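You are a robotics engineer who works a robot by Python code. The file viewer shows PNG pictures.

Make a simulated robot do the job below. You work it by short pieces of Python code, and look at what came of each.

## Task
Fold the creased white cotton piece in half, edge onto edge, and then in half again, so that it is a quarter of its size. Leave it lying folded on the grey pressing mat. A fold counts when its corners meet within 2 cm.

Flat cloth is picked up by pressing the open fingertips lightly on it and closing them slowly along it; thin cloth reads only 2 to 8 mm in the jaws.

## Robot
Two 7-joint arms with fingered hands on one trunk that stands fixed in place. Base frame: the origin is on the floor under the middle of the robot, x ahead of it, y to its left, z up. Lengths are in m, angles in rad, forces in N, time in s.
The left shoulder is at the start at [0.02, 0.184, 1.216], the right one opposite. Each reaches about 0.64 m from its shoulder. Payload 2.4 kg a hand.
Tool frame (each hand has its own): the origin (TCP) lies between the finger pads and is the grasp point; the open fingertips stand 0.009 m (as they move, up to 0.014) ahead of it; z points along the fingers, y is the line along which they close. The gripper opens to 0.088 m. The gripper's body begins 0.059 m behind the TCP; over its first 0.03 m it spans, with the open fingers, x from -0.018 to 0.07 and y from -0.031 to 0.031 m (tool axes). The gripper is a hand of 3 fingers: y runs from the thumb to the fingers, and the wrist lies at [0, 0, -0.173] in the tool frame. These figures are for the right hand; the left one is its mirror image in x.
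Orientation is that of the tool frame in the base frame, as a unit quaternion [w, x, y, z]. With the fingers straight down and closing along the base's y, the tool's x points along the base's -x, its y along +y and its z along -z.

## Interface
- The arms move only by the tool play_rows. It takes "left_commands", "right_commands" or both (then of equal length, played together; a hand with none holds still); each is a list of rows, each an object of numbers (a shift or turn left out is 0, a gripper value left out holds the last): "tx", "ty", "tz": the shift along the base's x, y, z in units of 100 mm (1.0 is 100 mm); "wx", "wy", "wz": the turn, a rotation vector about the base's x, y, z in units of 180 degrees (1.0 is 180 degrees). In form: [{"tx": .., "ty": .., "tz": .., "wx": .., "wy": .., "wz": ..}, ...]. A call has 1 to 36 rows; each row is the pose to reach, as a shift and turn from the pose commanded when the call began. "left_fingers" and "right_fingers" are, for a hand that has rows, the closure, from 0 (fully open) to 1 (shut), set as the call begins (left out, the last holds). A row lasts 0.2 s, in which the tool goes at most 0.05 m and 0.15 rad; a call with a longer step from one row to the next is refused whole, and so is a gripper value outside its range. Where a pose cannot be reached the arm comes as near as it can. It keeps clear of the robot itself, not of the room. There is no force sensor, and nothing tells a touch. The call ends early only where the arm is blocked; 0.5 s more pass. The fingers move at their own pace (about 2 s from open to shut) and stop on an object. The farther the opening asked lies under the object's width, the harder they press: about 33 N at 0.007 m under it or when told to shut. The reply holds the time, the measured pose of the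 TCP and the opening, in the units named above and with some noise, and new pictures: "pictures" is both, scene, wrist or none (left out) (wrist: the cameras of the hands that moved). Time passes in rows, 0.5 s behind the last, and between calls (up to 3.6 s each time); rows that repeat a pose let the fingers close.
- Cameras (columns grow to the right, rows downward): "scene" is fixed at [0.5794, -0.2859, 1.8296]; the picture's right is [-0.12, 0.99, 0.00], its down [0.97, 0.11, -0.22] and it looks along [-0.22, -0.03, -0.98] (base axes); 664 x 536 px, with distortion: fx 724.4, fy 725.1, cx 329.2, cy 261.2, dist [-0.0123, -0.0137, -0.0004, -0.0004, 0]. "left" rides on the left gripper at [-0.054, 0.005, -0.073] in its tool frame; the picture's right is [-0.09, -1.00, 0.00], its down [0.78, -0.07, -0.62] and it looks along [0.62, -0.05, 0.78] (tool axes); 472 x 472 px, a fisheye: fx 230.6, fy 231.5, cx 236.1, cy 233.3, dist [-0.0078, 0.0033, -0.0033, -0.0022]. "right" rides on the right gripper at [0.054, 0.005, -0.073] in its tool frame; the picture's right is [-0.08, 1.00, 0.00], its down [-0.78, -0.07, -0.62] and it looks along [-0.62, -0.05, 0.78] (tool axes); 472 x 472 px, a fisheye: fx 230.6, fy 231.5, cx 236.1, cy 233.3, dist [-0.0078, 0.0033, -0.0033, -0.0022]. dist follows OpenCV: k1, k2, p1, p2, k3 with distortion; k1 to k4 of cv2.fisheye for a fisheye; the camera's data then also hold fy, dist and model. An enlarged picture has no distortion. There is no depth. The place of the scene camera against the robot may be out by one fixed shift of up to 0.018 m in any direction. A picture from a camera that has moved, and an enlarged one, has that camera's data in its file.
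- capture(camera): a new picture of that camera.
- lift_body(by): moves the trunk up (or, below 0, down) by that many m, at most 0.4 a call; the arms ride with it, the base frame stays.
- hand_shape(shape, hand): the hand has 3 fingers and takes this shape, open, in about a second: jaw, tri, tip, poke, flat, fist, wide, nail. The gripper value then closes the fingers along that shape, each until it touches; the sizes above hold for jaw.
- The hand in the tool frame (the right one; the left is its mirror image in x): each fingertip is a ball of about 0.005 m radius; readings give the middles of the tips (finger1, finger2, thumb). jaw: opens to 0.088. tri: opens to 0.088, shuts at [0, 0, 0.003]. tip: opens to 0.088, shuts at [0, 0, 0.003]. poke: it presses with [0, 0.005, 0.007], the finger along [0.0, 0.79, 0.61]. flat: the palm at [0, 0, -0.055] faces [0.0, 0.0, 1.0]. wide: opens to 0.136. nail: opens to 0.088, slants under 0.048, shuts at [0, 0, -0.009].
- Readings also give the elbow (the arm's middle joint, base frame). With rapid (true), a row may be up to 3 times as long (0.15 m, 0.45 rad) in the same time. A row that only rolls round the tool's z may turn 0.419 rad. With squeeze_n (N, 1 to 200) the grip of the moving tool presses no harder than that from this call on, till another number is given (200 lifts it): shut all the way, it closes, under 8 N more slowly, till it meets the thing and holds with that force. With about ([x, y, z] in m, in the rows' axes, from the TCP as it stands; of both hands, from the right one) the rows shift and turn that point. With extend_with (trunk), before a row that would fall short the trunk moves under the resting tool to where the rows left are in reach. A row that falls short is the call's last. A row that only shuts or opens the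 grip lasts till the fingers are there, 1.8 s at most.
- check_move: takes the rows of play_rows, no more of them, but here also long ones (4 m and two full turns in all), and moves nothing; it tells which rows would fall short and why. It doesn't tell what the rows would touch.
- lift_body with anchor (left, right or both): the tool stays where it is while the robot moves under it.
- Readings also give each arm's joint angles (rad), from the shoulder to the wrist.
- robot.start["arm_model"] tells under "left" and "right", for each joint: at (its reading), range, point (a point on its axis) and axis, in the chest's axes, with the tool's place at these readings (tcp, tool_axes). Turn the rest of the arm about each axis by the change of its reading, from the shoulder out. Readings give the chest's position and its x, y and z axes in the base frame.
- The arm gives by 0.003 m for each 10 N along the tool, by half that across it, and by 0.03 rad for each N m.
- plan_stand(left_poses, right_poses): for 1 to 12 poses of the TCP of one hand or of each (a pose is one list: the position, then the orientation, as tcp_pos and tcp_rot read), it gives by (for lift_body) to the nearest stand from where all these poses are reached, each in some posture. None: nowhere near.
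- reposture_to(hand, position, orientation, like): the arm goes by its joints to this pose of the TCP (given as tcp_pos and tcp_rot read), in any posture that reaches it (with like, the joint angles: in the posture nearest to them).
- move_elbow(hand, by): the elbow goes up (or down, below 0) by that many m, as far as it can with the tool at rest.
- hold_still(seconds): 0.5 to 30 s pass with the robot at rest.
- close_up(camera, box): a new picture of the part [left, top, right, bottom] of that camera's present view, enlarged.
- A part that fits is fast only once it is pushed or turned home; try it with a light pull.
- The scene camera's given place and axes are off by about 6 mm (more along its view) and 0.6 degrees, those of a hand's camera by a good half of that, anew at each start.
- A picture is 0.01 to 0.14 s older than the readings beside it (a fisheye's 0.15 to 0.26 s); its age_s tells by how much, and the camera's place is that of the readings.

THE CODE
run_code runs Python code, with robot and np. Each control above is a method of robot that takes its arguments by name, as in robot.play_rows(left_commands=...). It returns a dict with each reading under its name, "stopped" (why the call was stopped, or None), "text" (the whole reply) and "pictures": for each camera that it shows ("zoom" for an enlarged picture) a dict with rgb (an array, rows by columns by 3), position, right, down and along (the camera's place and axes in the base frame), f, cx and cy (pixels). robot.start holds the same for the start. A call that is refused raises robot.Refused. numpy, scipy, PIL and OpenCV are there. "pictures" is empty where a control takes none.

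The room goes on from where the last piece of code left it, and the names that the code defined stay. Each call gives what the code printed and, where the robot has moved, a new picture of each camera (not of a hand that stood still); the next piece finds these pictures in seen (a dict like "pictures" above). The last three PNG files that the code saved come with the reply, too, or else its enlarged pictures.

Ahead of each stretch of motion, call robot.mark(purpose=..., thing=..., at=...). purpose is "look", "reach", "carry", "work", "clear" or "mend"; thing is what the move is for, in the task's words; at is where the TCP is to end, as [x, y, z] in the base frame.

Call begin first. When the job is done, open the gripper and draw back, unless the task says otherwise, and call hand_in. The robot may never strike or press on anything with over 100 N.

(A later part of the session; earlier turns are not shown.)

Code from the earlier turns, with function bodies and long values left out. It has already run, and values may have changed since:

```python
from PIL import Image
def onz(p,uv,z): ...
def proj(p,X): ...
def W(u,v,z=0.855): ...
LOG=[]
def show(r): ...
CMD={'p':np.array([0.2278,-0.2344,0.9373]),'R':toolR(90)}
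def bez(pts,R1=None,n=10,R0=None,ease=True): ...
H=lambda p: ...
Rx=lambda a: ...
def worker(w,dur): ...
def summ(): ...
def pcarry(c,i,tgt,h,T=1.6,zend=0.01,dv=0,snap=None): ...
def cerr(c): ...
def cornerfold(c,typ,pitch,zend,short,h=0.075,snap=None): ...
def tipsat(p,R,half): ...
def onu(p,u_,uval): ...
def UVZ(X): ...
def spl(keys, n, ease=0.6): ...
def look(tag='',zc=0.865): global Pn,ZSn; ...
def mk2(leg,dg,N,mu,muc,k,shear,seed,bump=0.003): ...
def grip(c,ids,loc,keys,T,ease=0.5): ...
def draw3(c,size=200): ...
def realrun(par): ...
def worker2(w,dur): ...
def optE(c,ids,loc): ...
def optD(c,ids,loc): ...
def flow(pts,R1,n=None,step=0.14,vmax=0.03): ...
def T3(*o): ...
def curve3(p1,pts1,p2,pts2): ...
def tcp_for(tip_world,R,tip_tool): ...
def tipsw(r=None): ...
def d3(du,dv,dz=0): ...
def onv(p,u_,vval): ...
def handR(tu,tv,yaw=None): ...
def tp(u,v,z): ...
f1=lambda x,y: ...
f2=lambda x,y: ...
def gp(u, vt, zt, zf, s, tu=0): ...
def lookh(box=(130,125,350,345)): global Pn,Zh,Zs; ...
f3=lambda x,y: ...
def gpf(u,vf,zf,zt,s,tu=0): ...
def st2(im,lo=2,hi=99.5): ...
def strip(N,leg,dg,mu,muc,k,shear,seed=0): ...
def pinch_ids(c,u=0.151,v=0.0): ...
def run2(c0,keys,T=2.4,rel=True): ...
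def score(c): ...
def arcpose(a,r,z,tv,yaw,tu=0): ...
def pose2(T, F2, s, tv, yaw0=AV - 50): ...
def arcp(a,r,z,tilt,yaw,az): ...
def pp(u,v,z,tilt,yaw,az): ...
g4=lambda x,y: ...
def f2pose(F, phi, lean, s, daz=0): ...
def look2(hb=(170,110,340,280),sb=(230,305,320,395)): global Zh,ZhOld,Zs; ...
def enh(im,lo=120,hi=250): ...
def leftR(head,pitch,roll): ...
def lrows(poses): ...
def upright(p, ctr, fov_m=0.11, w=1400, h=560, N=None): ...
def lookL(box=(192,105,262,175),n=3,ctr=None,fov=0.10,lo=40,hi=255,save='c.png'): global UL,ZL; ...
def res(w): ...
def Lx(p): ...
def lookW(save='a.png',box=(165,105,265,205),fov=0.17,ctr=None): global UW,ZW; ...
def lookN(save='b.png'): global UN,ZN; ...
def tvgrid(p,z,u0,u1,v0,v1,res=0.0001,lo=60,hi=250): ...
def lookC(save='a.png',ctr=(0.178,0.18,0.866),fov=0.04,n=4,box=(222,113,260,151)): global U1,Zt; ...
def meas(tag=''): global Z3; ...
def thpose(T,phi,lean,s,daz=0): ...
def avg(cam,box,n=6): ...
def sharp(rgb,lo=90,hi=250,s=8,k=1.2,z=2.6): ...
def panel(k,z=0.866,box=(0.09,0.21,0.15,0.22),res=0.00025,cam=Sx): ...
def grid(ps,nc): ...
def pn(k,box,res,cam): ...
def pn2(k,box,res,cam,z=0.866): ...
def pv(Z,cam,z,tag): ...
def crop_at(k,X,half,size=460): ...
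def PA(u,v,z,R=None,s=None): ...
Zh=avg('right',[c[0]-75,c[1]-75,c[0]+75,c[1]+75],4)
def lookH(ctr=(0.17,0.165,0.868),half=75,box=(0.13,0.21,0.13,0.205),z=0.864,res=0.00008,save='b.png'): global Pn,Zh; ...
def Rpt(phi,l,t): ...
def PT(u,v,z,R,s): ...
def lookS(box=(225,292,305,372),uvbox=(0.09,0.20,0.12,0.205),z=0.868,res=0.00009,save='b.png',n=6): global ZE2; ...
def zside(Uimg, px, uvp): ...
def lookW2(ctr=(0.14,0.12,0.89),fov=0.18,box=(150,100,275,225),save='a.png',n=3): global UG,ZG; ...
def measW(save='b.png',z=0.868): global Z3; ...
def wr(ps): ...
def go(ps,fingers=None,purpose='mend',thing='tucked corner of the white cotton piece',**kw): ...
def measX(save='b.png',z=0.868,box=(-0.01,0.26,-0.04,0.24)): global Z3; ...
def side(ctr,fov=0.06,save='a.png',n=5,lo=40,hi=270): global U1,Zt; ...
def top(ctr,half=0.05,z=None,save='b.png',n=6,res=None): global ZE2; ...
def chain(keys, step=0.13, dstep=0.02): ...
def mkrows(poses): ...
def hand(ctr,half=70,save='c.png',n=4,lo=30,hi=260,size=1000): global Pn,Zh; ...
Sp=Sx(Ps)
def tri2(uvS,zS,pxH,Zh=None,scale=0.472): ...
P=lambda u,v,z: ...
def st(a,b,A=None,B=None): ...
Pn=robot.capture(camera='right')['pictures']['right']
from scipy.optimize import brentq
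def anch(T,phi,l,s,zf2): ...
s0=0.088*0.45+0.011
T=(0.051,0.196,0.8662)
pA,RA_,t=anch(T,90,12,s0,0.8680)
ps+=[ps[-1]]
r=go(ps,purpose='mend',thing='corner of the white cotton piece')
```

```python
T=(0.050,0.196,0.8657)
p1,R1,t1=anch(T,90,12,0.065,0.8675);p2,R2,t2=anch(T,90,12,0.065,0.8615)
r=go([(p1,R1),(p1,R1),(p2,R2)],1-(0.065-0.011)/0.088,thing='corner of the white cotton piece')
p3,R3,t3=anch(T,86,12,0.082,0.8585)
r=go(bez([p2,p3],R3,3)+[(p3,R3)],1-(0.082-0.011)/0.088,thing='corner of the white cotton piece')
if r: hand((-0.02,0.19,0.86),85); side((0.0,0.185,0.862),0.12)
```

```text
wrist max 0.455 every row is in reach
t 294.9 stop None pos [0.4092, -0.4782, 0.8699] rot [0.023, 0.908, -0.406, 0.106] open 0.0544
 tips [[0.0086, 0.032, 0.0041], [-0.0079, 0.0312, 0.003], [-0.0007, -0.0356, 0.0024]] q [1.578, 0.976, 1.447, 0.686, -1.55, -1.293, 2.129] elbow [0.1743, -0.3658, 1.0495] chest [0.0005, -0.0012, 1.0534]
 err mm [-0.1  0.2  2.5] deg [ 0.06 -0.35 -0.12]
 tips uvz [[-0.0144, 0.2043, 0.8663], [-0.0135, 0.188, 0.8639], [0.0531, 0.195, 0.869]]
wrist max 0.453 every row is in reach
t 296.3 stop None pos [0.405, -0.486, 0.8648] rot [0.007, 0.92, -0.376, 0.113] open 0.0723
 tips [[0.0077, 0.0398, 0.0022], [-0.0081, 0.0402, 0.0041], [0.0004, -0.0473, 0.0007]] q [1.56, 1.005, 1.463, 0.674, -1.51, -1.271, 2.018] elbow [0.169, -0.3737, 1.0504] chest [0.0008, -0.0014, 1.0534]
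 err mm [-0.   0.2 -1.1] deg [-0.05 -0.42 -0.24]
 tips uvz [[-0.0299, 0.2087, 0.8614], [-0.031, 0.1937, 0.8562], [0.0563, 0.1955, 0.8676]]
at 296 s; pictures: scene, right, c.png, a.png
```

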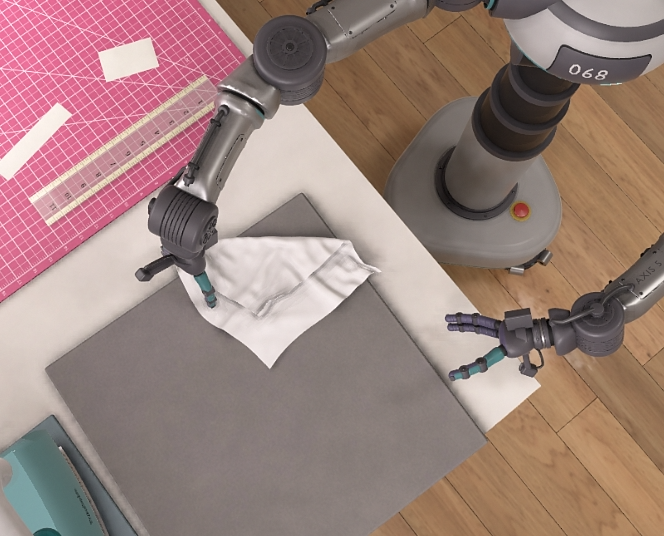

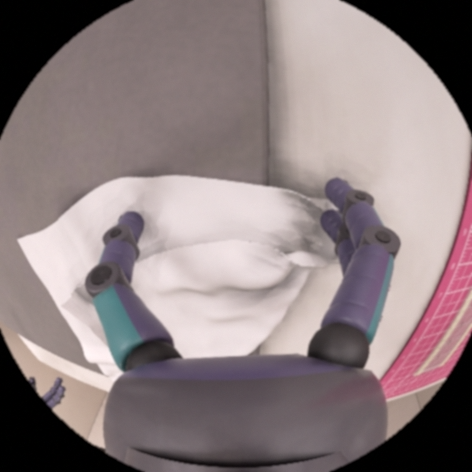

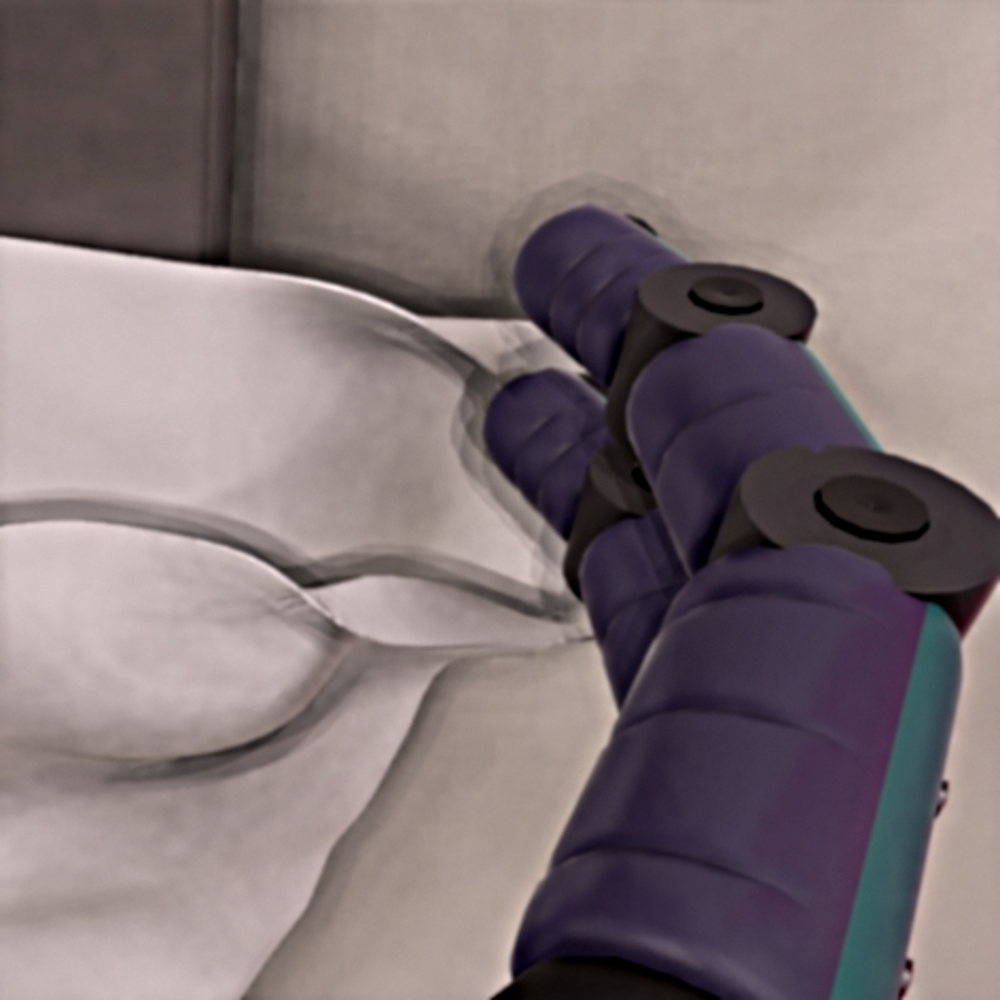

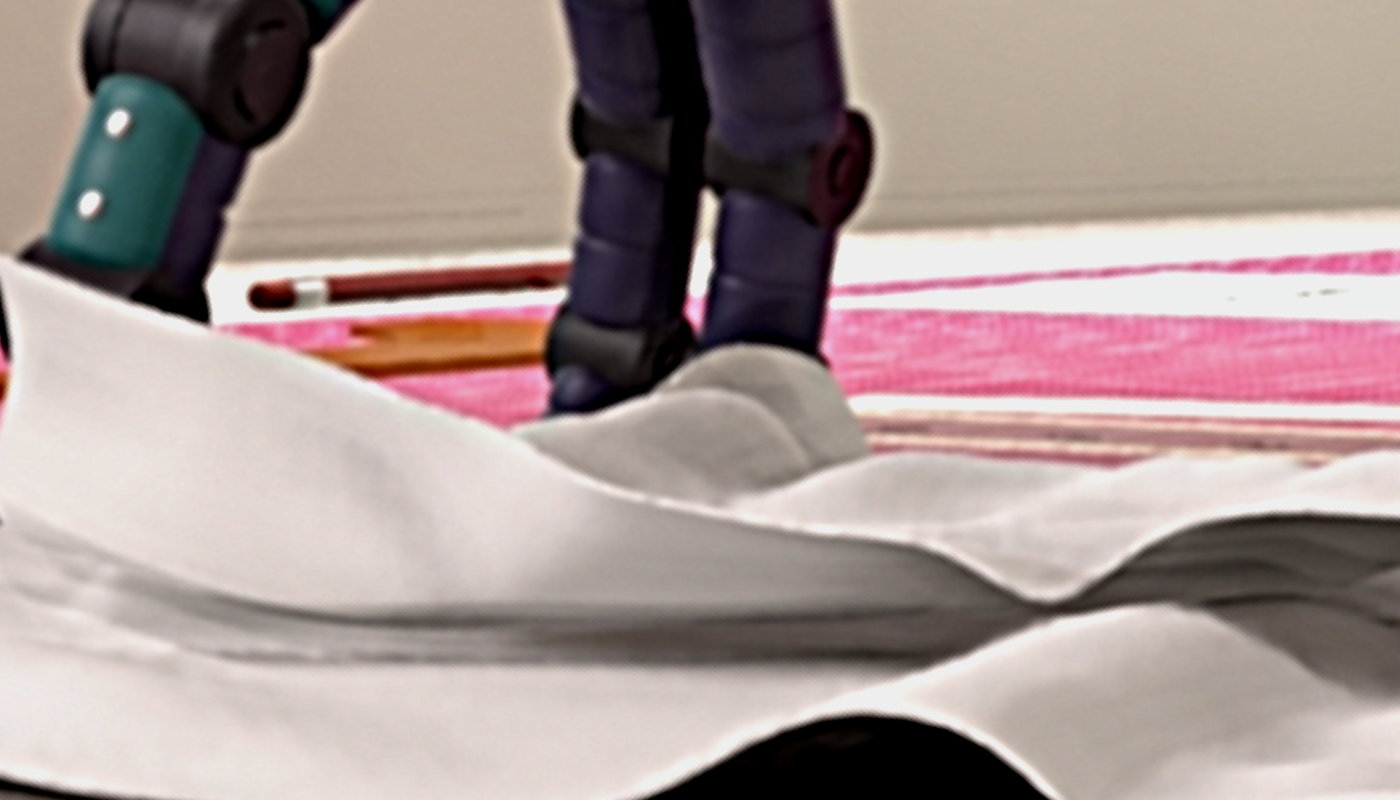

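```python
Z=avg('right',[280,165,370,275],6);Image.fromarray(sharp(Z['rgb'],20,230,6,1.0,1)).resize((900,1100),Image.BICUBIC).save('c.png')
Pn=robot.capture(camera='right')['pictures']['right']
Image.fromarray(tvgrid(H(Pn),0.857,-0.07,0.07,0.12,0.25,res=0.00014,lo=20,hi=255)).save('b.png')
top((-0.02,0.18,0.86),0.05,save='a.png')
```

```text
at 296 s; pictures: c.png, b.png, a.png
```

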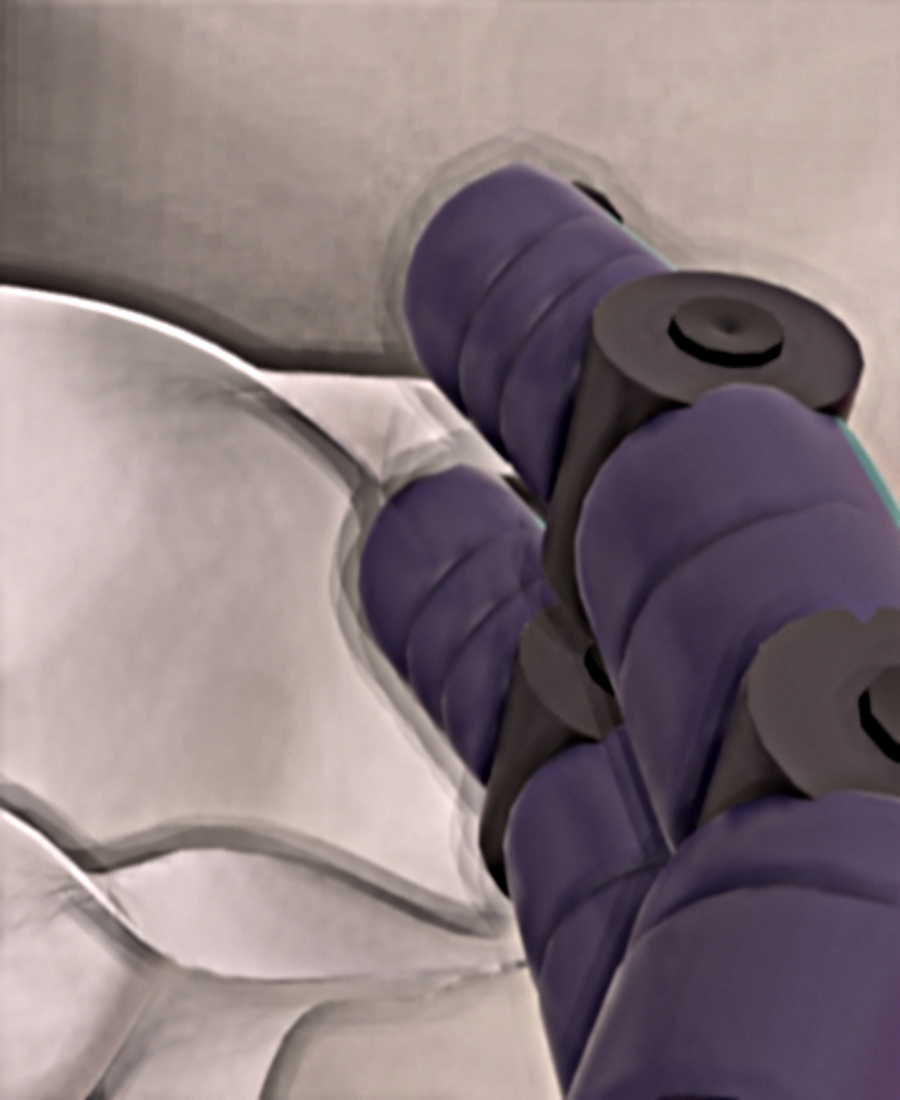

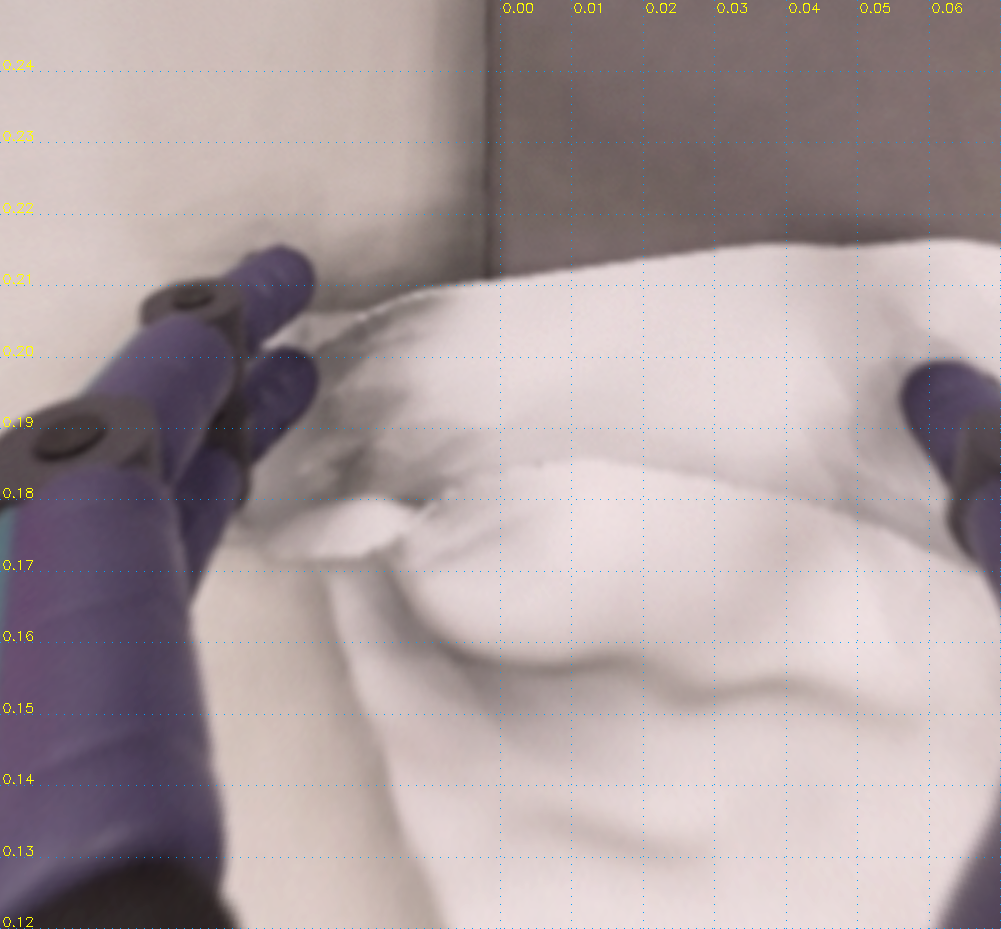

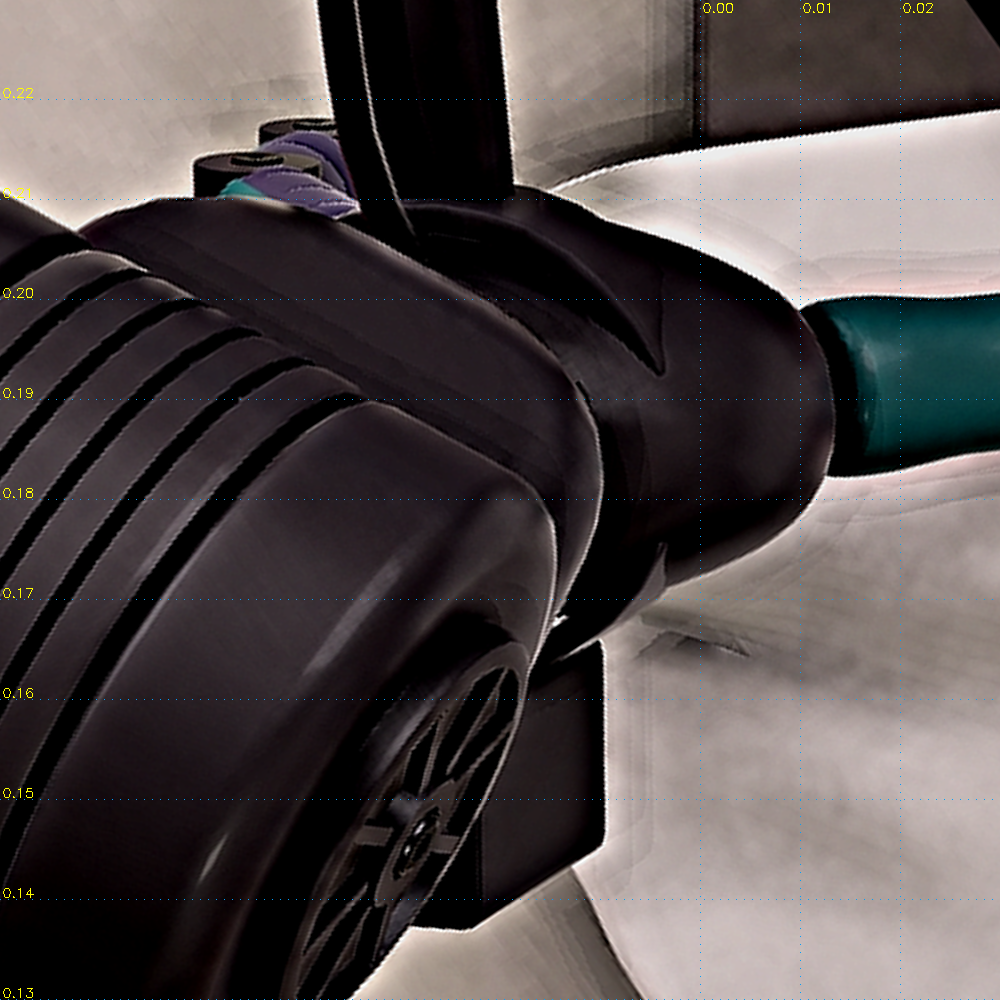

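```python
p4,R4,t4=anch((0.050,0.196,0.8657),78,12,0.099,0.8590)
print(UVZ(tipsat(p4,R4,0.0495)).round(4))
r=go(bez([CMD['p'],p4],R4,3)+[(p4,R4)],0.0,thing='corner of the white cotton piece')
Z=avg('right',[280,150,390,280],6);Image.fromarray(sharp(Z['rgb'],20,230,6,1.0,1)).resize((930,1100),Image.BICUBIC).save('c.png')
side((-0.02,0.19,0.855),0.10)
```

```text
[[-0.0452  0.2242  0.8623]
 [-0.0483  0.2089  0.859 ]
 [ 0.05    0.196   0.8657]]
wrist max 0.461 every row is in reach
t 297.6 stop None pos [0.4039, -0.495, 0.8675] rot [0.005, 0.945, -0.308, 0.11] open 0.088
 tips [[0.0073, 0.049, 0.003], [-0.0073, 0.0498, 0.0028], [-0.0006, -0.0506, 0.0028]] q [1.548, 0.932, 1.478, 0.471, -1.454, -1.292, 1.735] elbow [0.1826, -0.3643, 1.0477] chest [0.0008, -0.0011, 1.0534]
 err mm [-0.5  1.9  1.4] deg [ 0.23 -0.41  0.04]
 tips uvz [[-0.0439, 0.2218, 0.8633], [-0.0475, 0.2079, 0.8603], [0.0518, 0.1934, 0.8676]]
at 298 s; pictures: scene, right, c.png, a.png
```

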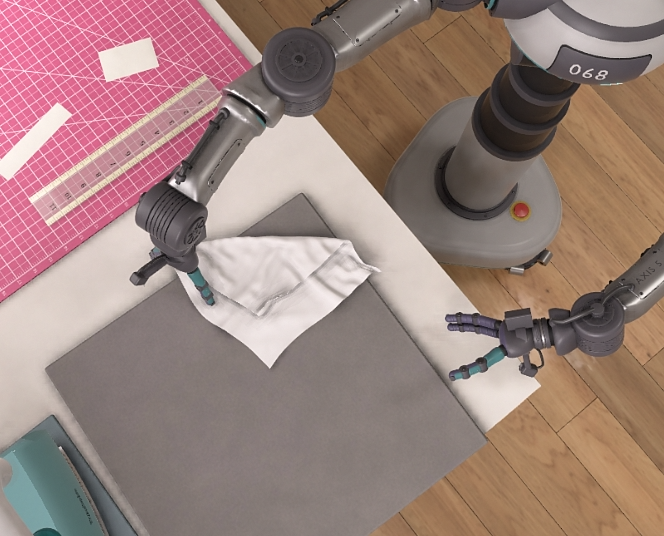

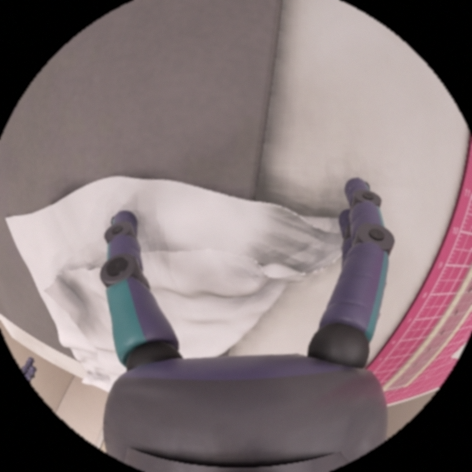

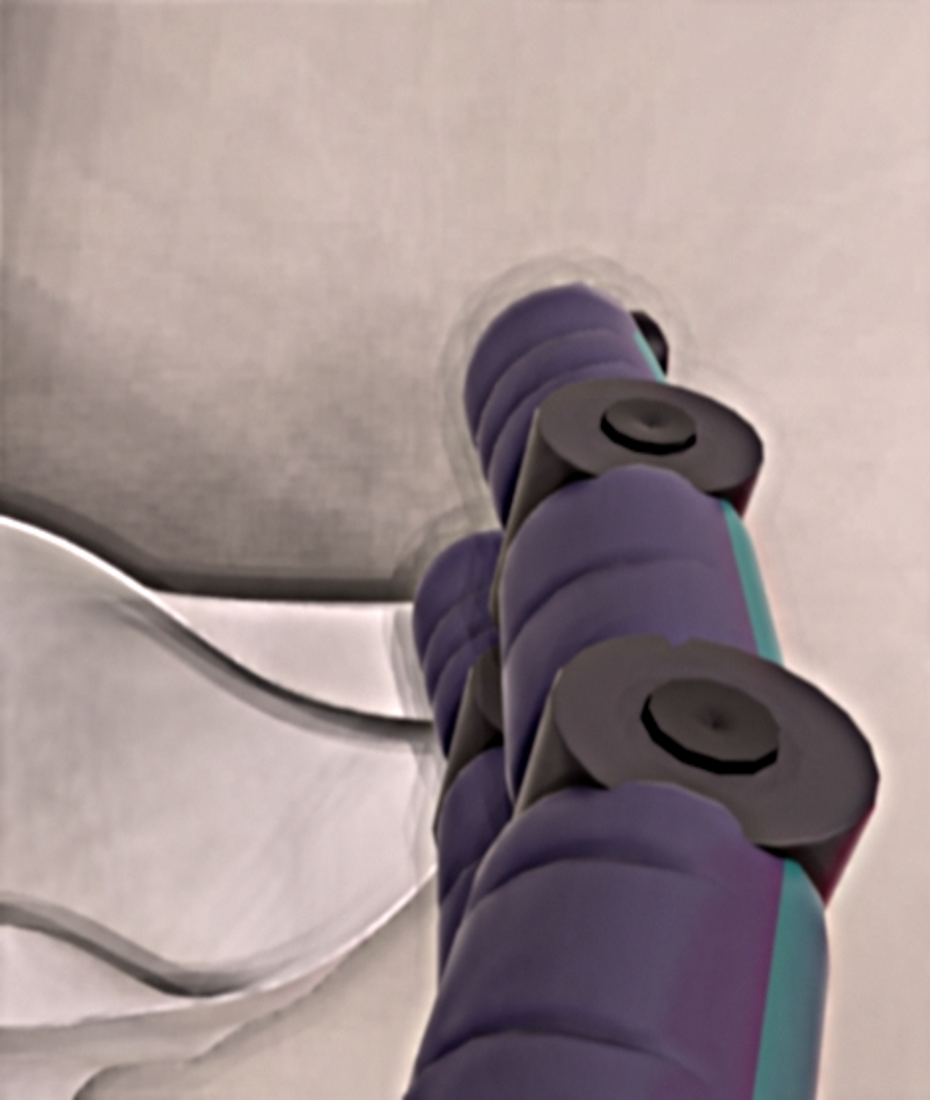

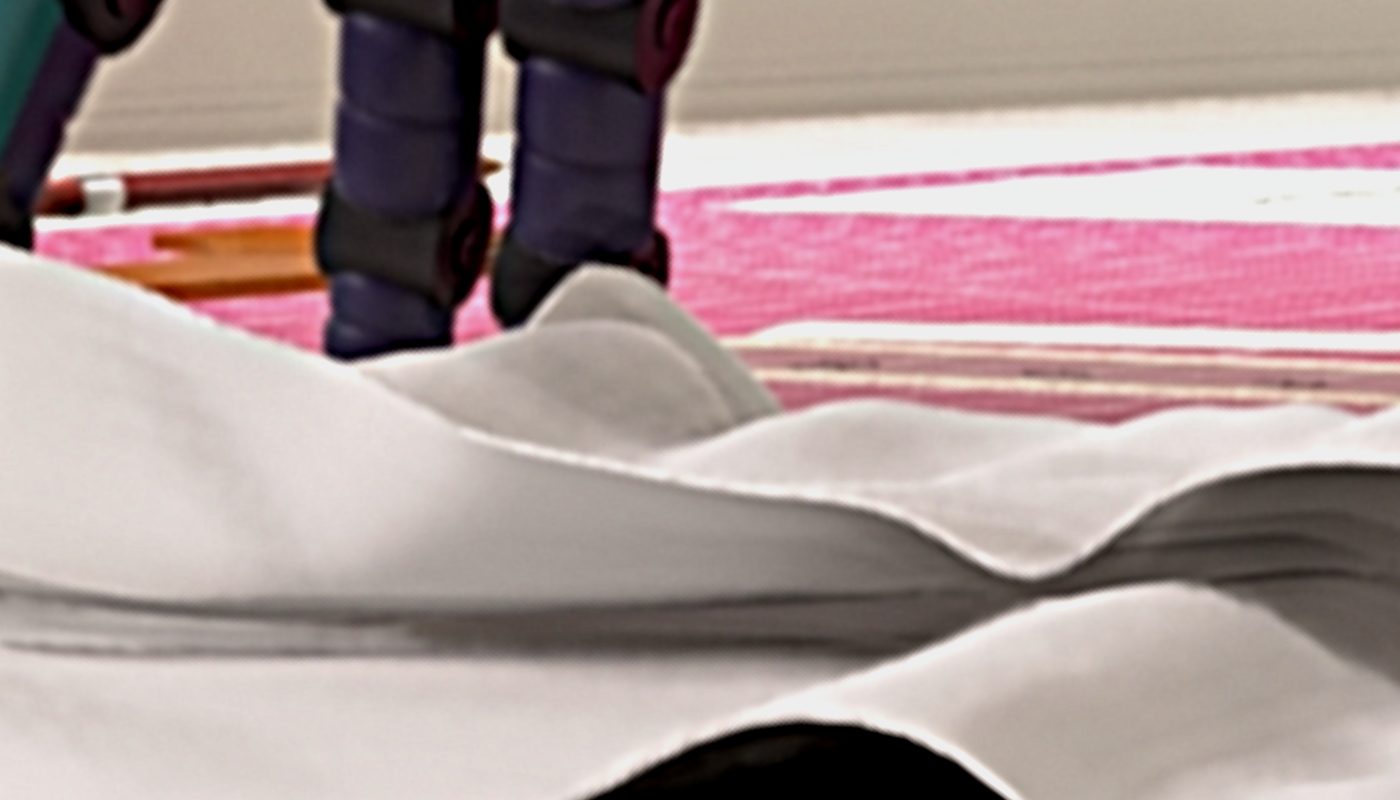

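```python
Rn=Rpt(80,14,-5)
pl=CMD['p']+np.array([0,0,0.018])
r=go(bez([CMD['p'],pl],CMD['R'],2),thing='corner of the white cotton piece')
ps=bez([pl,W(-0.015,0.2,0.895),W(-0.042,0.198,0.895)],Rn,5);ps+=[ps[-1]]
r=go(ps,0.45,purpose='reach',thing='corner of the white cotton piece')
hand((-0.03,0.195,0.86),75); side((-0.02,0.19,0.858),0.10); top((-0.02,0.19,0.86),0.05)
```

```text
wrist max 0.460 every row is in reach
t 298.4 stop None pos [0.4051, -0.4961, 0.884] rot [0.008, 0.946, -0.307, 0.107] open 0.088
 tips [[0.0073, 0.049, 0.003], [-0.0073, 0.0498, 0.0028], [0.0002, -0.0489, 0.0034]] q [1.606, 0.935, 1.457, 0.483, -1.471, -1.333, 1.744] elbow [0.1823, -0.3631, 1.0575] chest [0.0009, -0.0014, 1.0534]
 err mm [ 0.7  0.8 -0.1] deg [-0.    0.03  0.14]
 tips uvz [[-0.0437, 0.2235, 0.8801], [-0.0474, 0.2096, 0.8772], [0.0505, 0.1962, 0.8832]]
wrist max 0.457 every row is in reach
t 300.0 stop None pos [0.3671, -0.5196, 0.8948] rot [0.0, 0.937, -0.323, 0.129] open 0.0461
 tips [[0.0082, 0.0263, 0.0024], [-0.0079, 0.0267, 0.0025], [0.0003, -0.028, 0.0029]] q [1.679, 1.203, 1.429, 0.824, -1.503, -1.311, 1.852] elbow [0.1314, -0.3993, 1.0639] chest [0.0008, -0.0015, 1.0534]
 err mm [-0.   0.7 -0.2] deg [-0.2   0.09  0.34]
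 tips uvz [[-0.0658, 0.2106, 0.8923], [-0.0686, 0.1953, 0.8882], [-0.0137, 0.1934, 0.8944]]
at 300 s; pictures: scene, right, c.png, a.png, b.png
```

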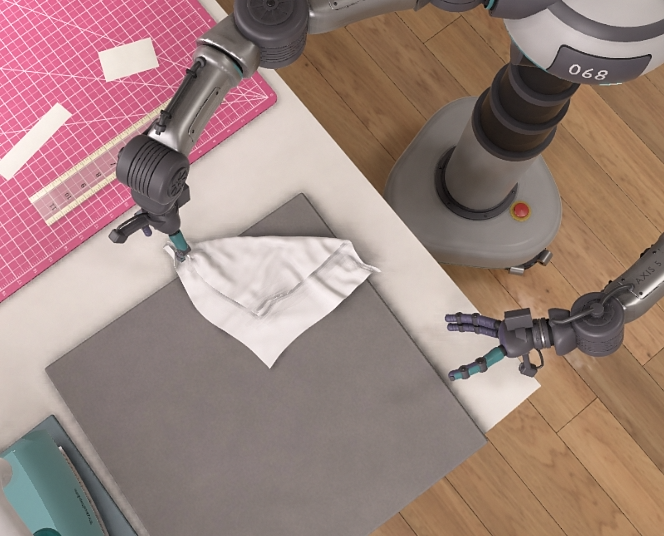

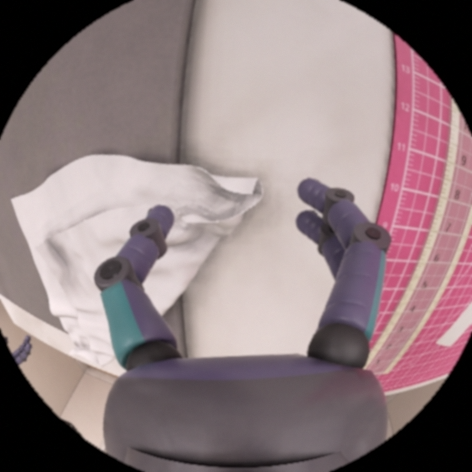

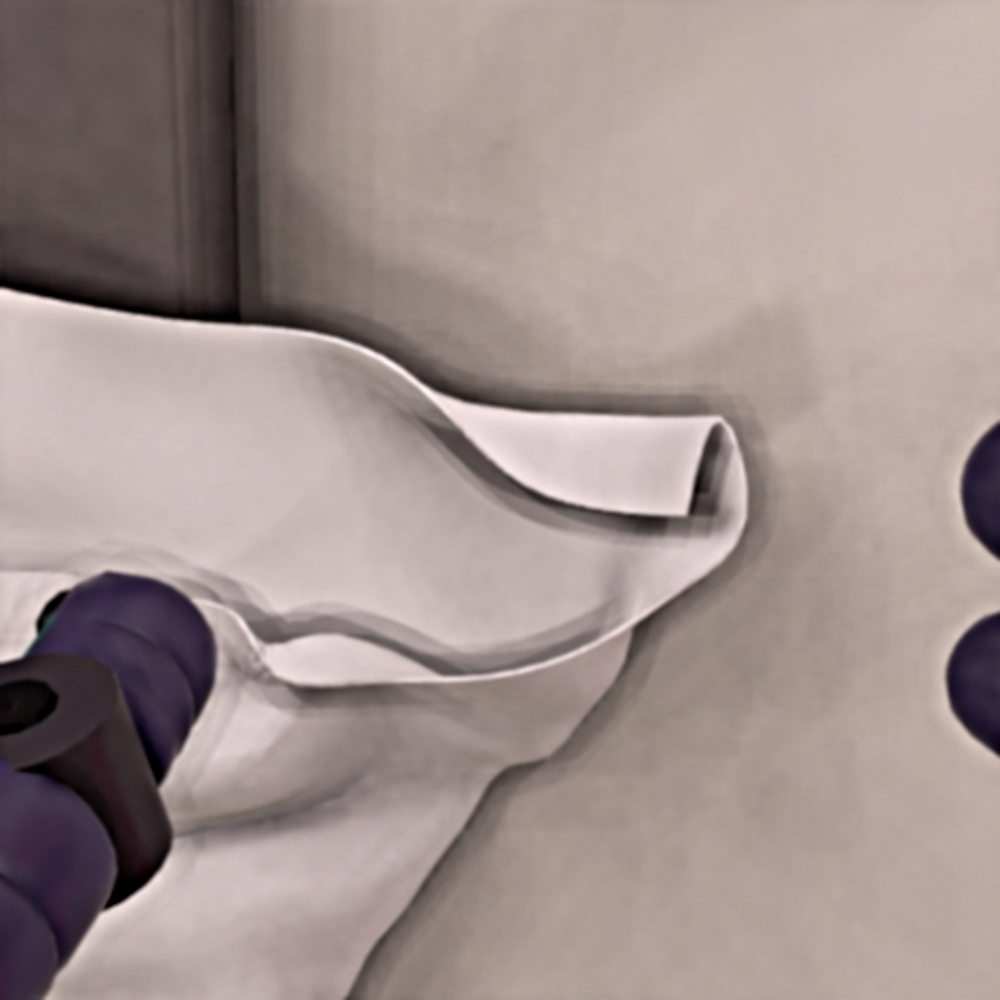

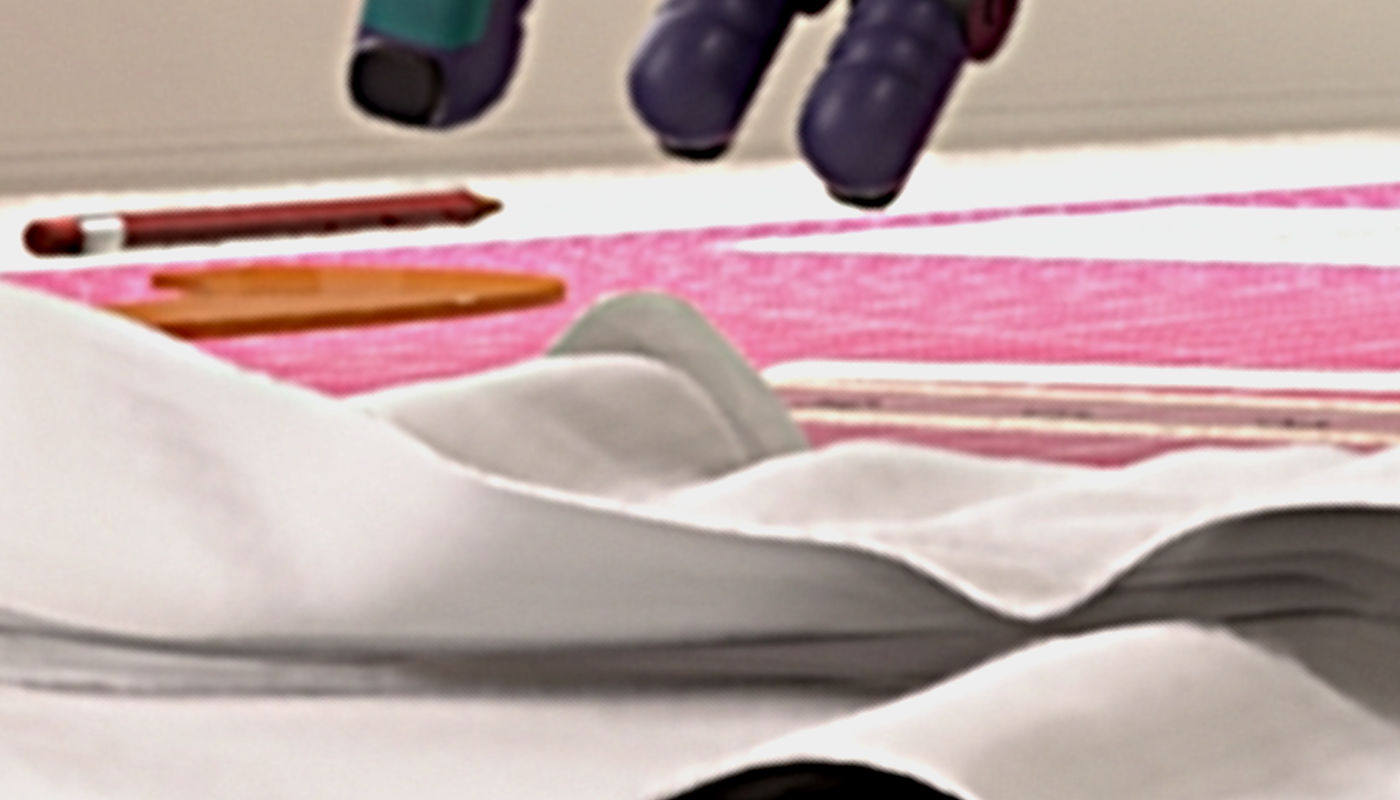

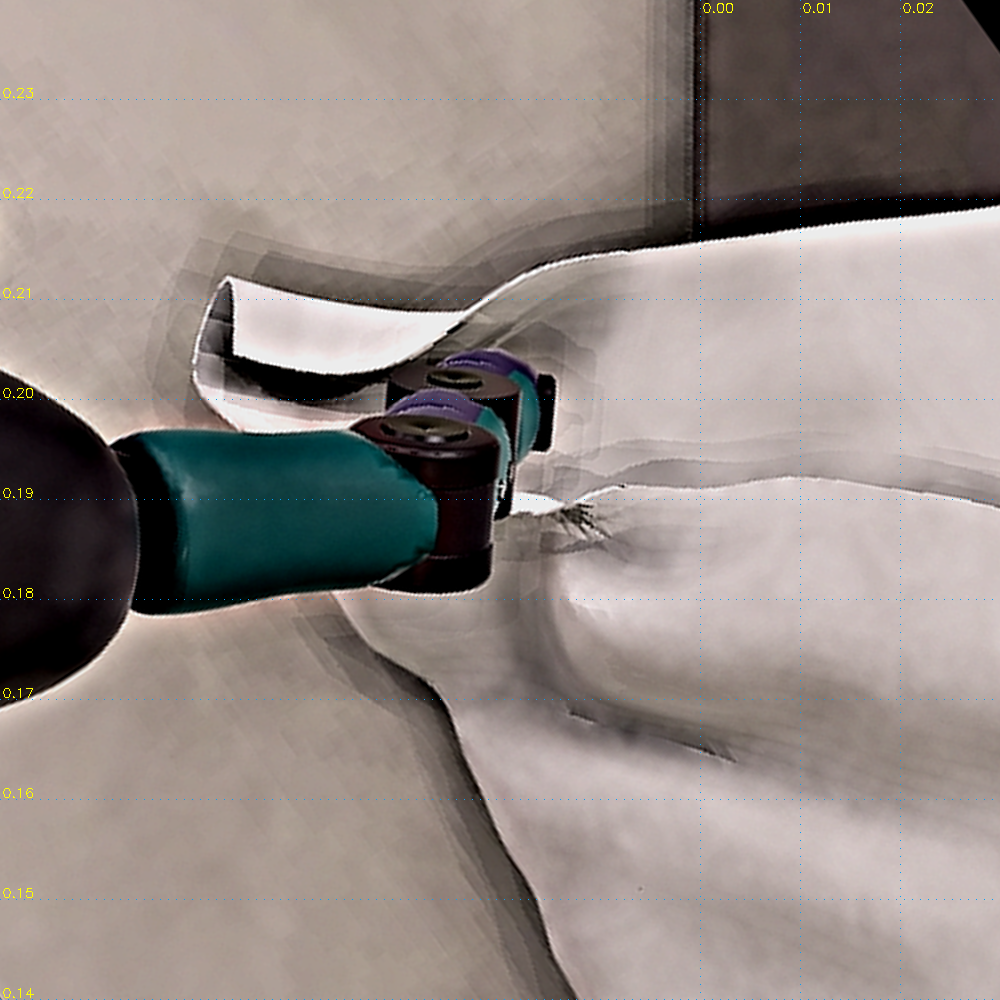

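```python
for nm,a,b in [('tip',(-0.0467,0.2043),(687,516)),('foldend',(-0.047,0.2122),(720,418)),('adbend',(-0.0505,0.2025),(745,525)),('hemcross',(-0.0235,0.2088),(440,395)),('S',(-0.012,0.1885),(262,660))]:
    print(nm,tri2(a,0.86,b), T3((Sp,proj(Sp,W(a[0]-0.002,a[1]-0.003,0.86))[0]),(H(Zh),np.array(b)*0.472)))
for z in [0.85,0.855,0.86,0.865,0.87]:
    print(z,[UVZ(onz(H(Zh),np.array([a])*0.472,z))[0,:2].round(4).tolist() for a in[(687,516),(720,418),(745,525),(238,300)]])
print(UVZ(H(Zh)['position']))
```

```text
tip ([-0.0442, 0.203, 0.8703], [1.1, 1.1]) ([-0.0453, 0.2013, 0.8689], [0.6, 0.6])
foldend ([-0.0457, 0.2107, 0.867], [1.4, 1.4]) ([-0.0468, 0.2091, 0.8662], [0.3, 0.3])
adbend ([-0.0491, 0.2016, 0.8664], [0.9, 0.9]) ([-0.0505, 0.1998, 0.8645], [0.8, 0.8])
hemcross ([-0.0228, 0.2083, 0.8631], [0.3, 0.3]) ([-0.0237, 0.2069, 0.8638], [1.4, 1.4])
S ([-0.0094, 0.1869, 0.8721], [1.5, 1.5]) ([-0.0103, 0.1854, 0.872], [0.3, 0.3])
0.85 [[-0.0449, 0.1965], [-0.0468, 0.2061], [-0.0505, 0.1963], [-0.001, 0.2118]]
0.855 [[-0.0449, 0.1979], [-0.0467, 0.2071], [-0.0503, 0.1977], [-0.0027, 0.2126]]
0.86 [[-0.0449, 0.1993], [-0.0466, 0.2081], [-0.0501, 0.1991], [-0.0045, 0.2134]]
0.865 [[-0.0449, 0.2007], [-0.0466, 0.2092], [-0.0499, 0.2005], [-0.0062, 0.2142]]
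0.87 [[-0.0449, 0.2021], [-0.0465, 0.2102], [-0.0497, 0.2019], [-0.008, 0.215]]
[[-0.04536262  0.2319206   0.97734194]]
at 300 s; pictures: none, as the robot has not moved
```

```python
def PF(u,v,z,R,s): return tcp_for(W(u,v,z),R,[0,s/2,0.003])
Rq=Rpt(88,6,-40);s1=0.088*0.30+0.011
pq=PF(-0.068,0.206,0.8605,Rq,s1)
print(UVZ(tipsat(pq,Rq,s1/2)).round(4),UVZ(pq-0.173*Rq[:,2]).round(3))
ps=bez([CMD['p'],pq+np.array([0,0,0.02]),pq],Rq,7);ps+=[ps[-1]]
ZhA=Zh
r=go(ps,0.70,purpose='reach',thing='corner of the white cotton piece')
if r: hand((-0.04,0.2,0.865),70); side((-0.04,0.2,0.855),0.10); top((-0.03,0.2,0.865),0.04)
```

```text
[[-0.0683  0.214   0.8611]
 [-0.0677  0.198   0.8599]
 [-0.0394  0.205   0.8845]] [[-0.167  0.191  1.007]]
wrist max 0.487 right hand would fall short: row 4, 5, 6, 7, 8 (row 4: the arm is stretched; short by 0.003 m and 0.052 rad; no clear posture reaches the last pose from here; it does with the tool turned by [-0.279, 
right hand would fall short: row 4, 5, 6, 7, 8 (row 4: the arm is stretched; short by 0.003 m and 0.052 rad; no clear posture reaches the last pose from here; it does with the tool turned by [-0.279, -0.279, -0.332] rad about the base axes; with extend_with the robot looks for a place from which the rows are in reach)
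right fingertips at the last pose, as now bent (base frame): [[0.355, -0.553, 0.857], [0.344, -0.542, 0.855], [0.38, -0.518, 0.891]]
at 300 s; pictures: scene
```

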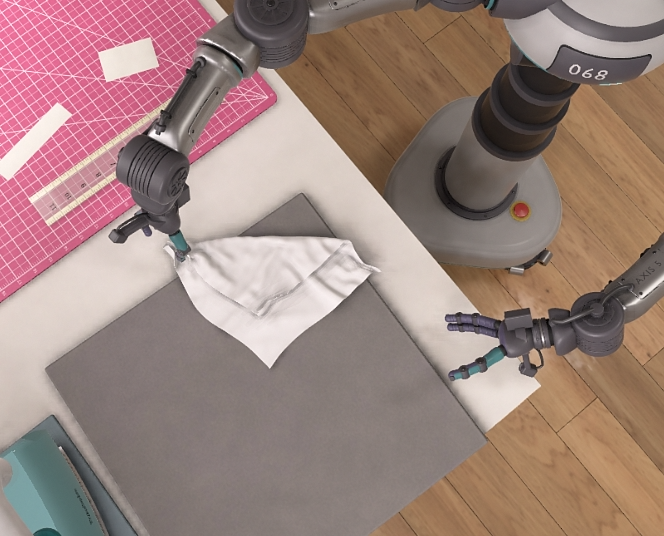

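```python
Rq=Rpt(100,11,-40)
pq=PF(-0.068,0.202,0.8615,Rq,s1)
print(UVZ(tipsat(pq,Rq,s1/2)).round(4),UVZ(pq-0.173*Rq[:,2]).round(3))
ps=bez([CMD['p'],pq+np.array([0,0,0.02]),pq],Rq,8);ps+=[ps[-1]]
r=go(ps,0.70,purpose='reach',thing='corner of the white cotton piece')
if r: hand((-0.04,0.2,0.865),70); side((-0.04,0.2,0.855),0.10); top((-0.03,0.2,0.865),0.04)
```

```text
[[-0.0703  0.2096  0.8627]
 [-0.0657  0.1944  0.8603]
 [-0.0398  0.207   0.8855]] [[-0.157  0.152  1.006]]
wrist max 0.448 every row is in reach
t 302.1 stop None pos [0.3616, -0.5332, 0.8765] rot [-0.252, 0.804, -0.48, 0.245] open 0.0272
 tips [[0.0081, 0.0179, 0.0039], [-0.0088, 0.0173, 0.0029], [-0.0005, -0.0193, 0.0018]] q [1.386, 1.386, 1.55, 0.778, -0.805, -1.004, 1.787] elbow [0.0871, -0.4132, 1.0397] chest [0.0008, -0.0015, 1.0534]
 err mm [0.9 0.4 0.7] deg [-0.37 -0.01 -0.  ]
 tips uvz [[-0.0684, 0.2104, 0.8633], [-0.0636, 0.1942, 0.8619], [-0.0389, 0.2064, 0.8874]]
at 302 s; pictures: scene, right, c.png, a.png, b.png
```

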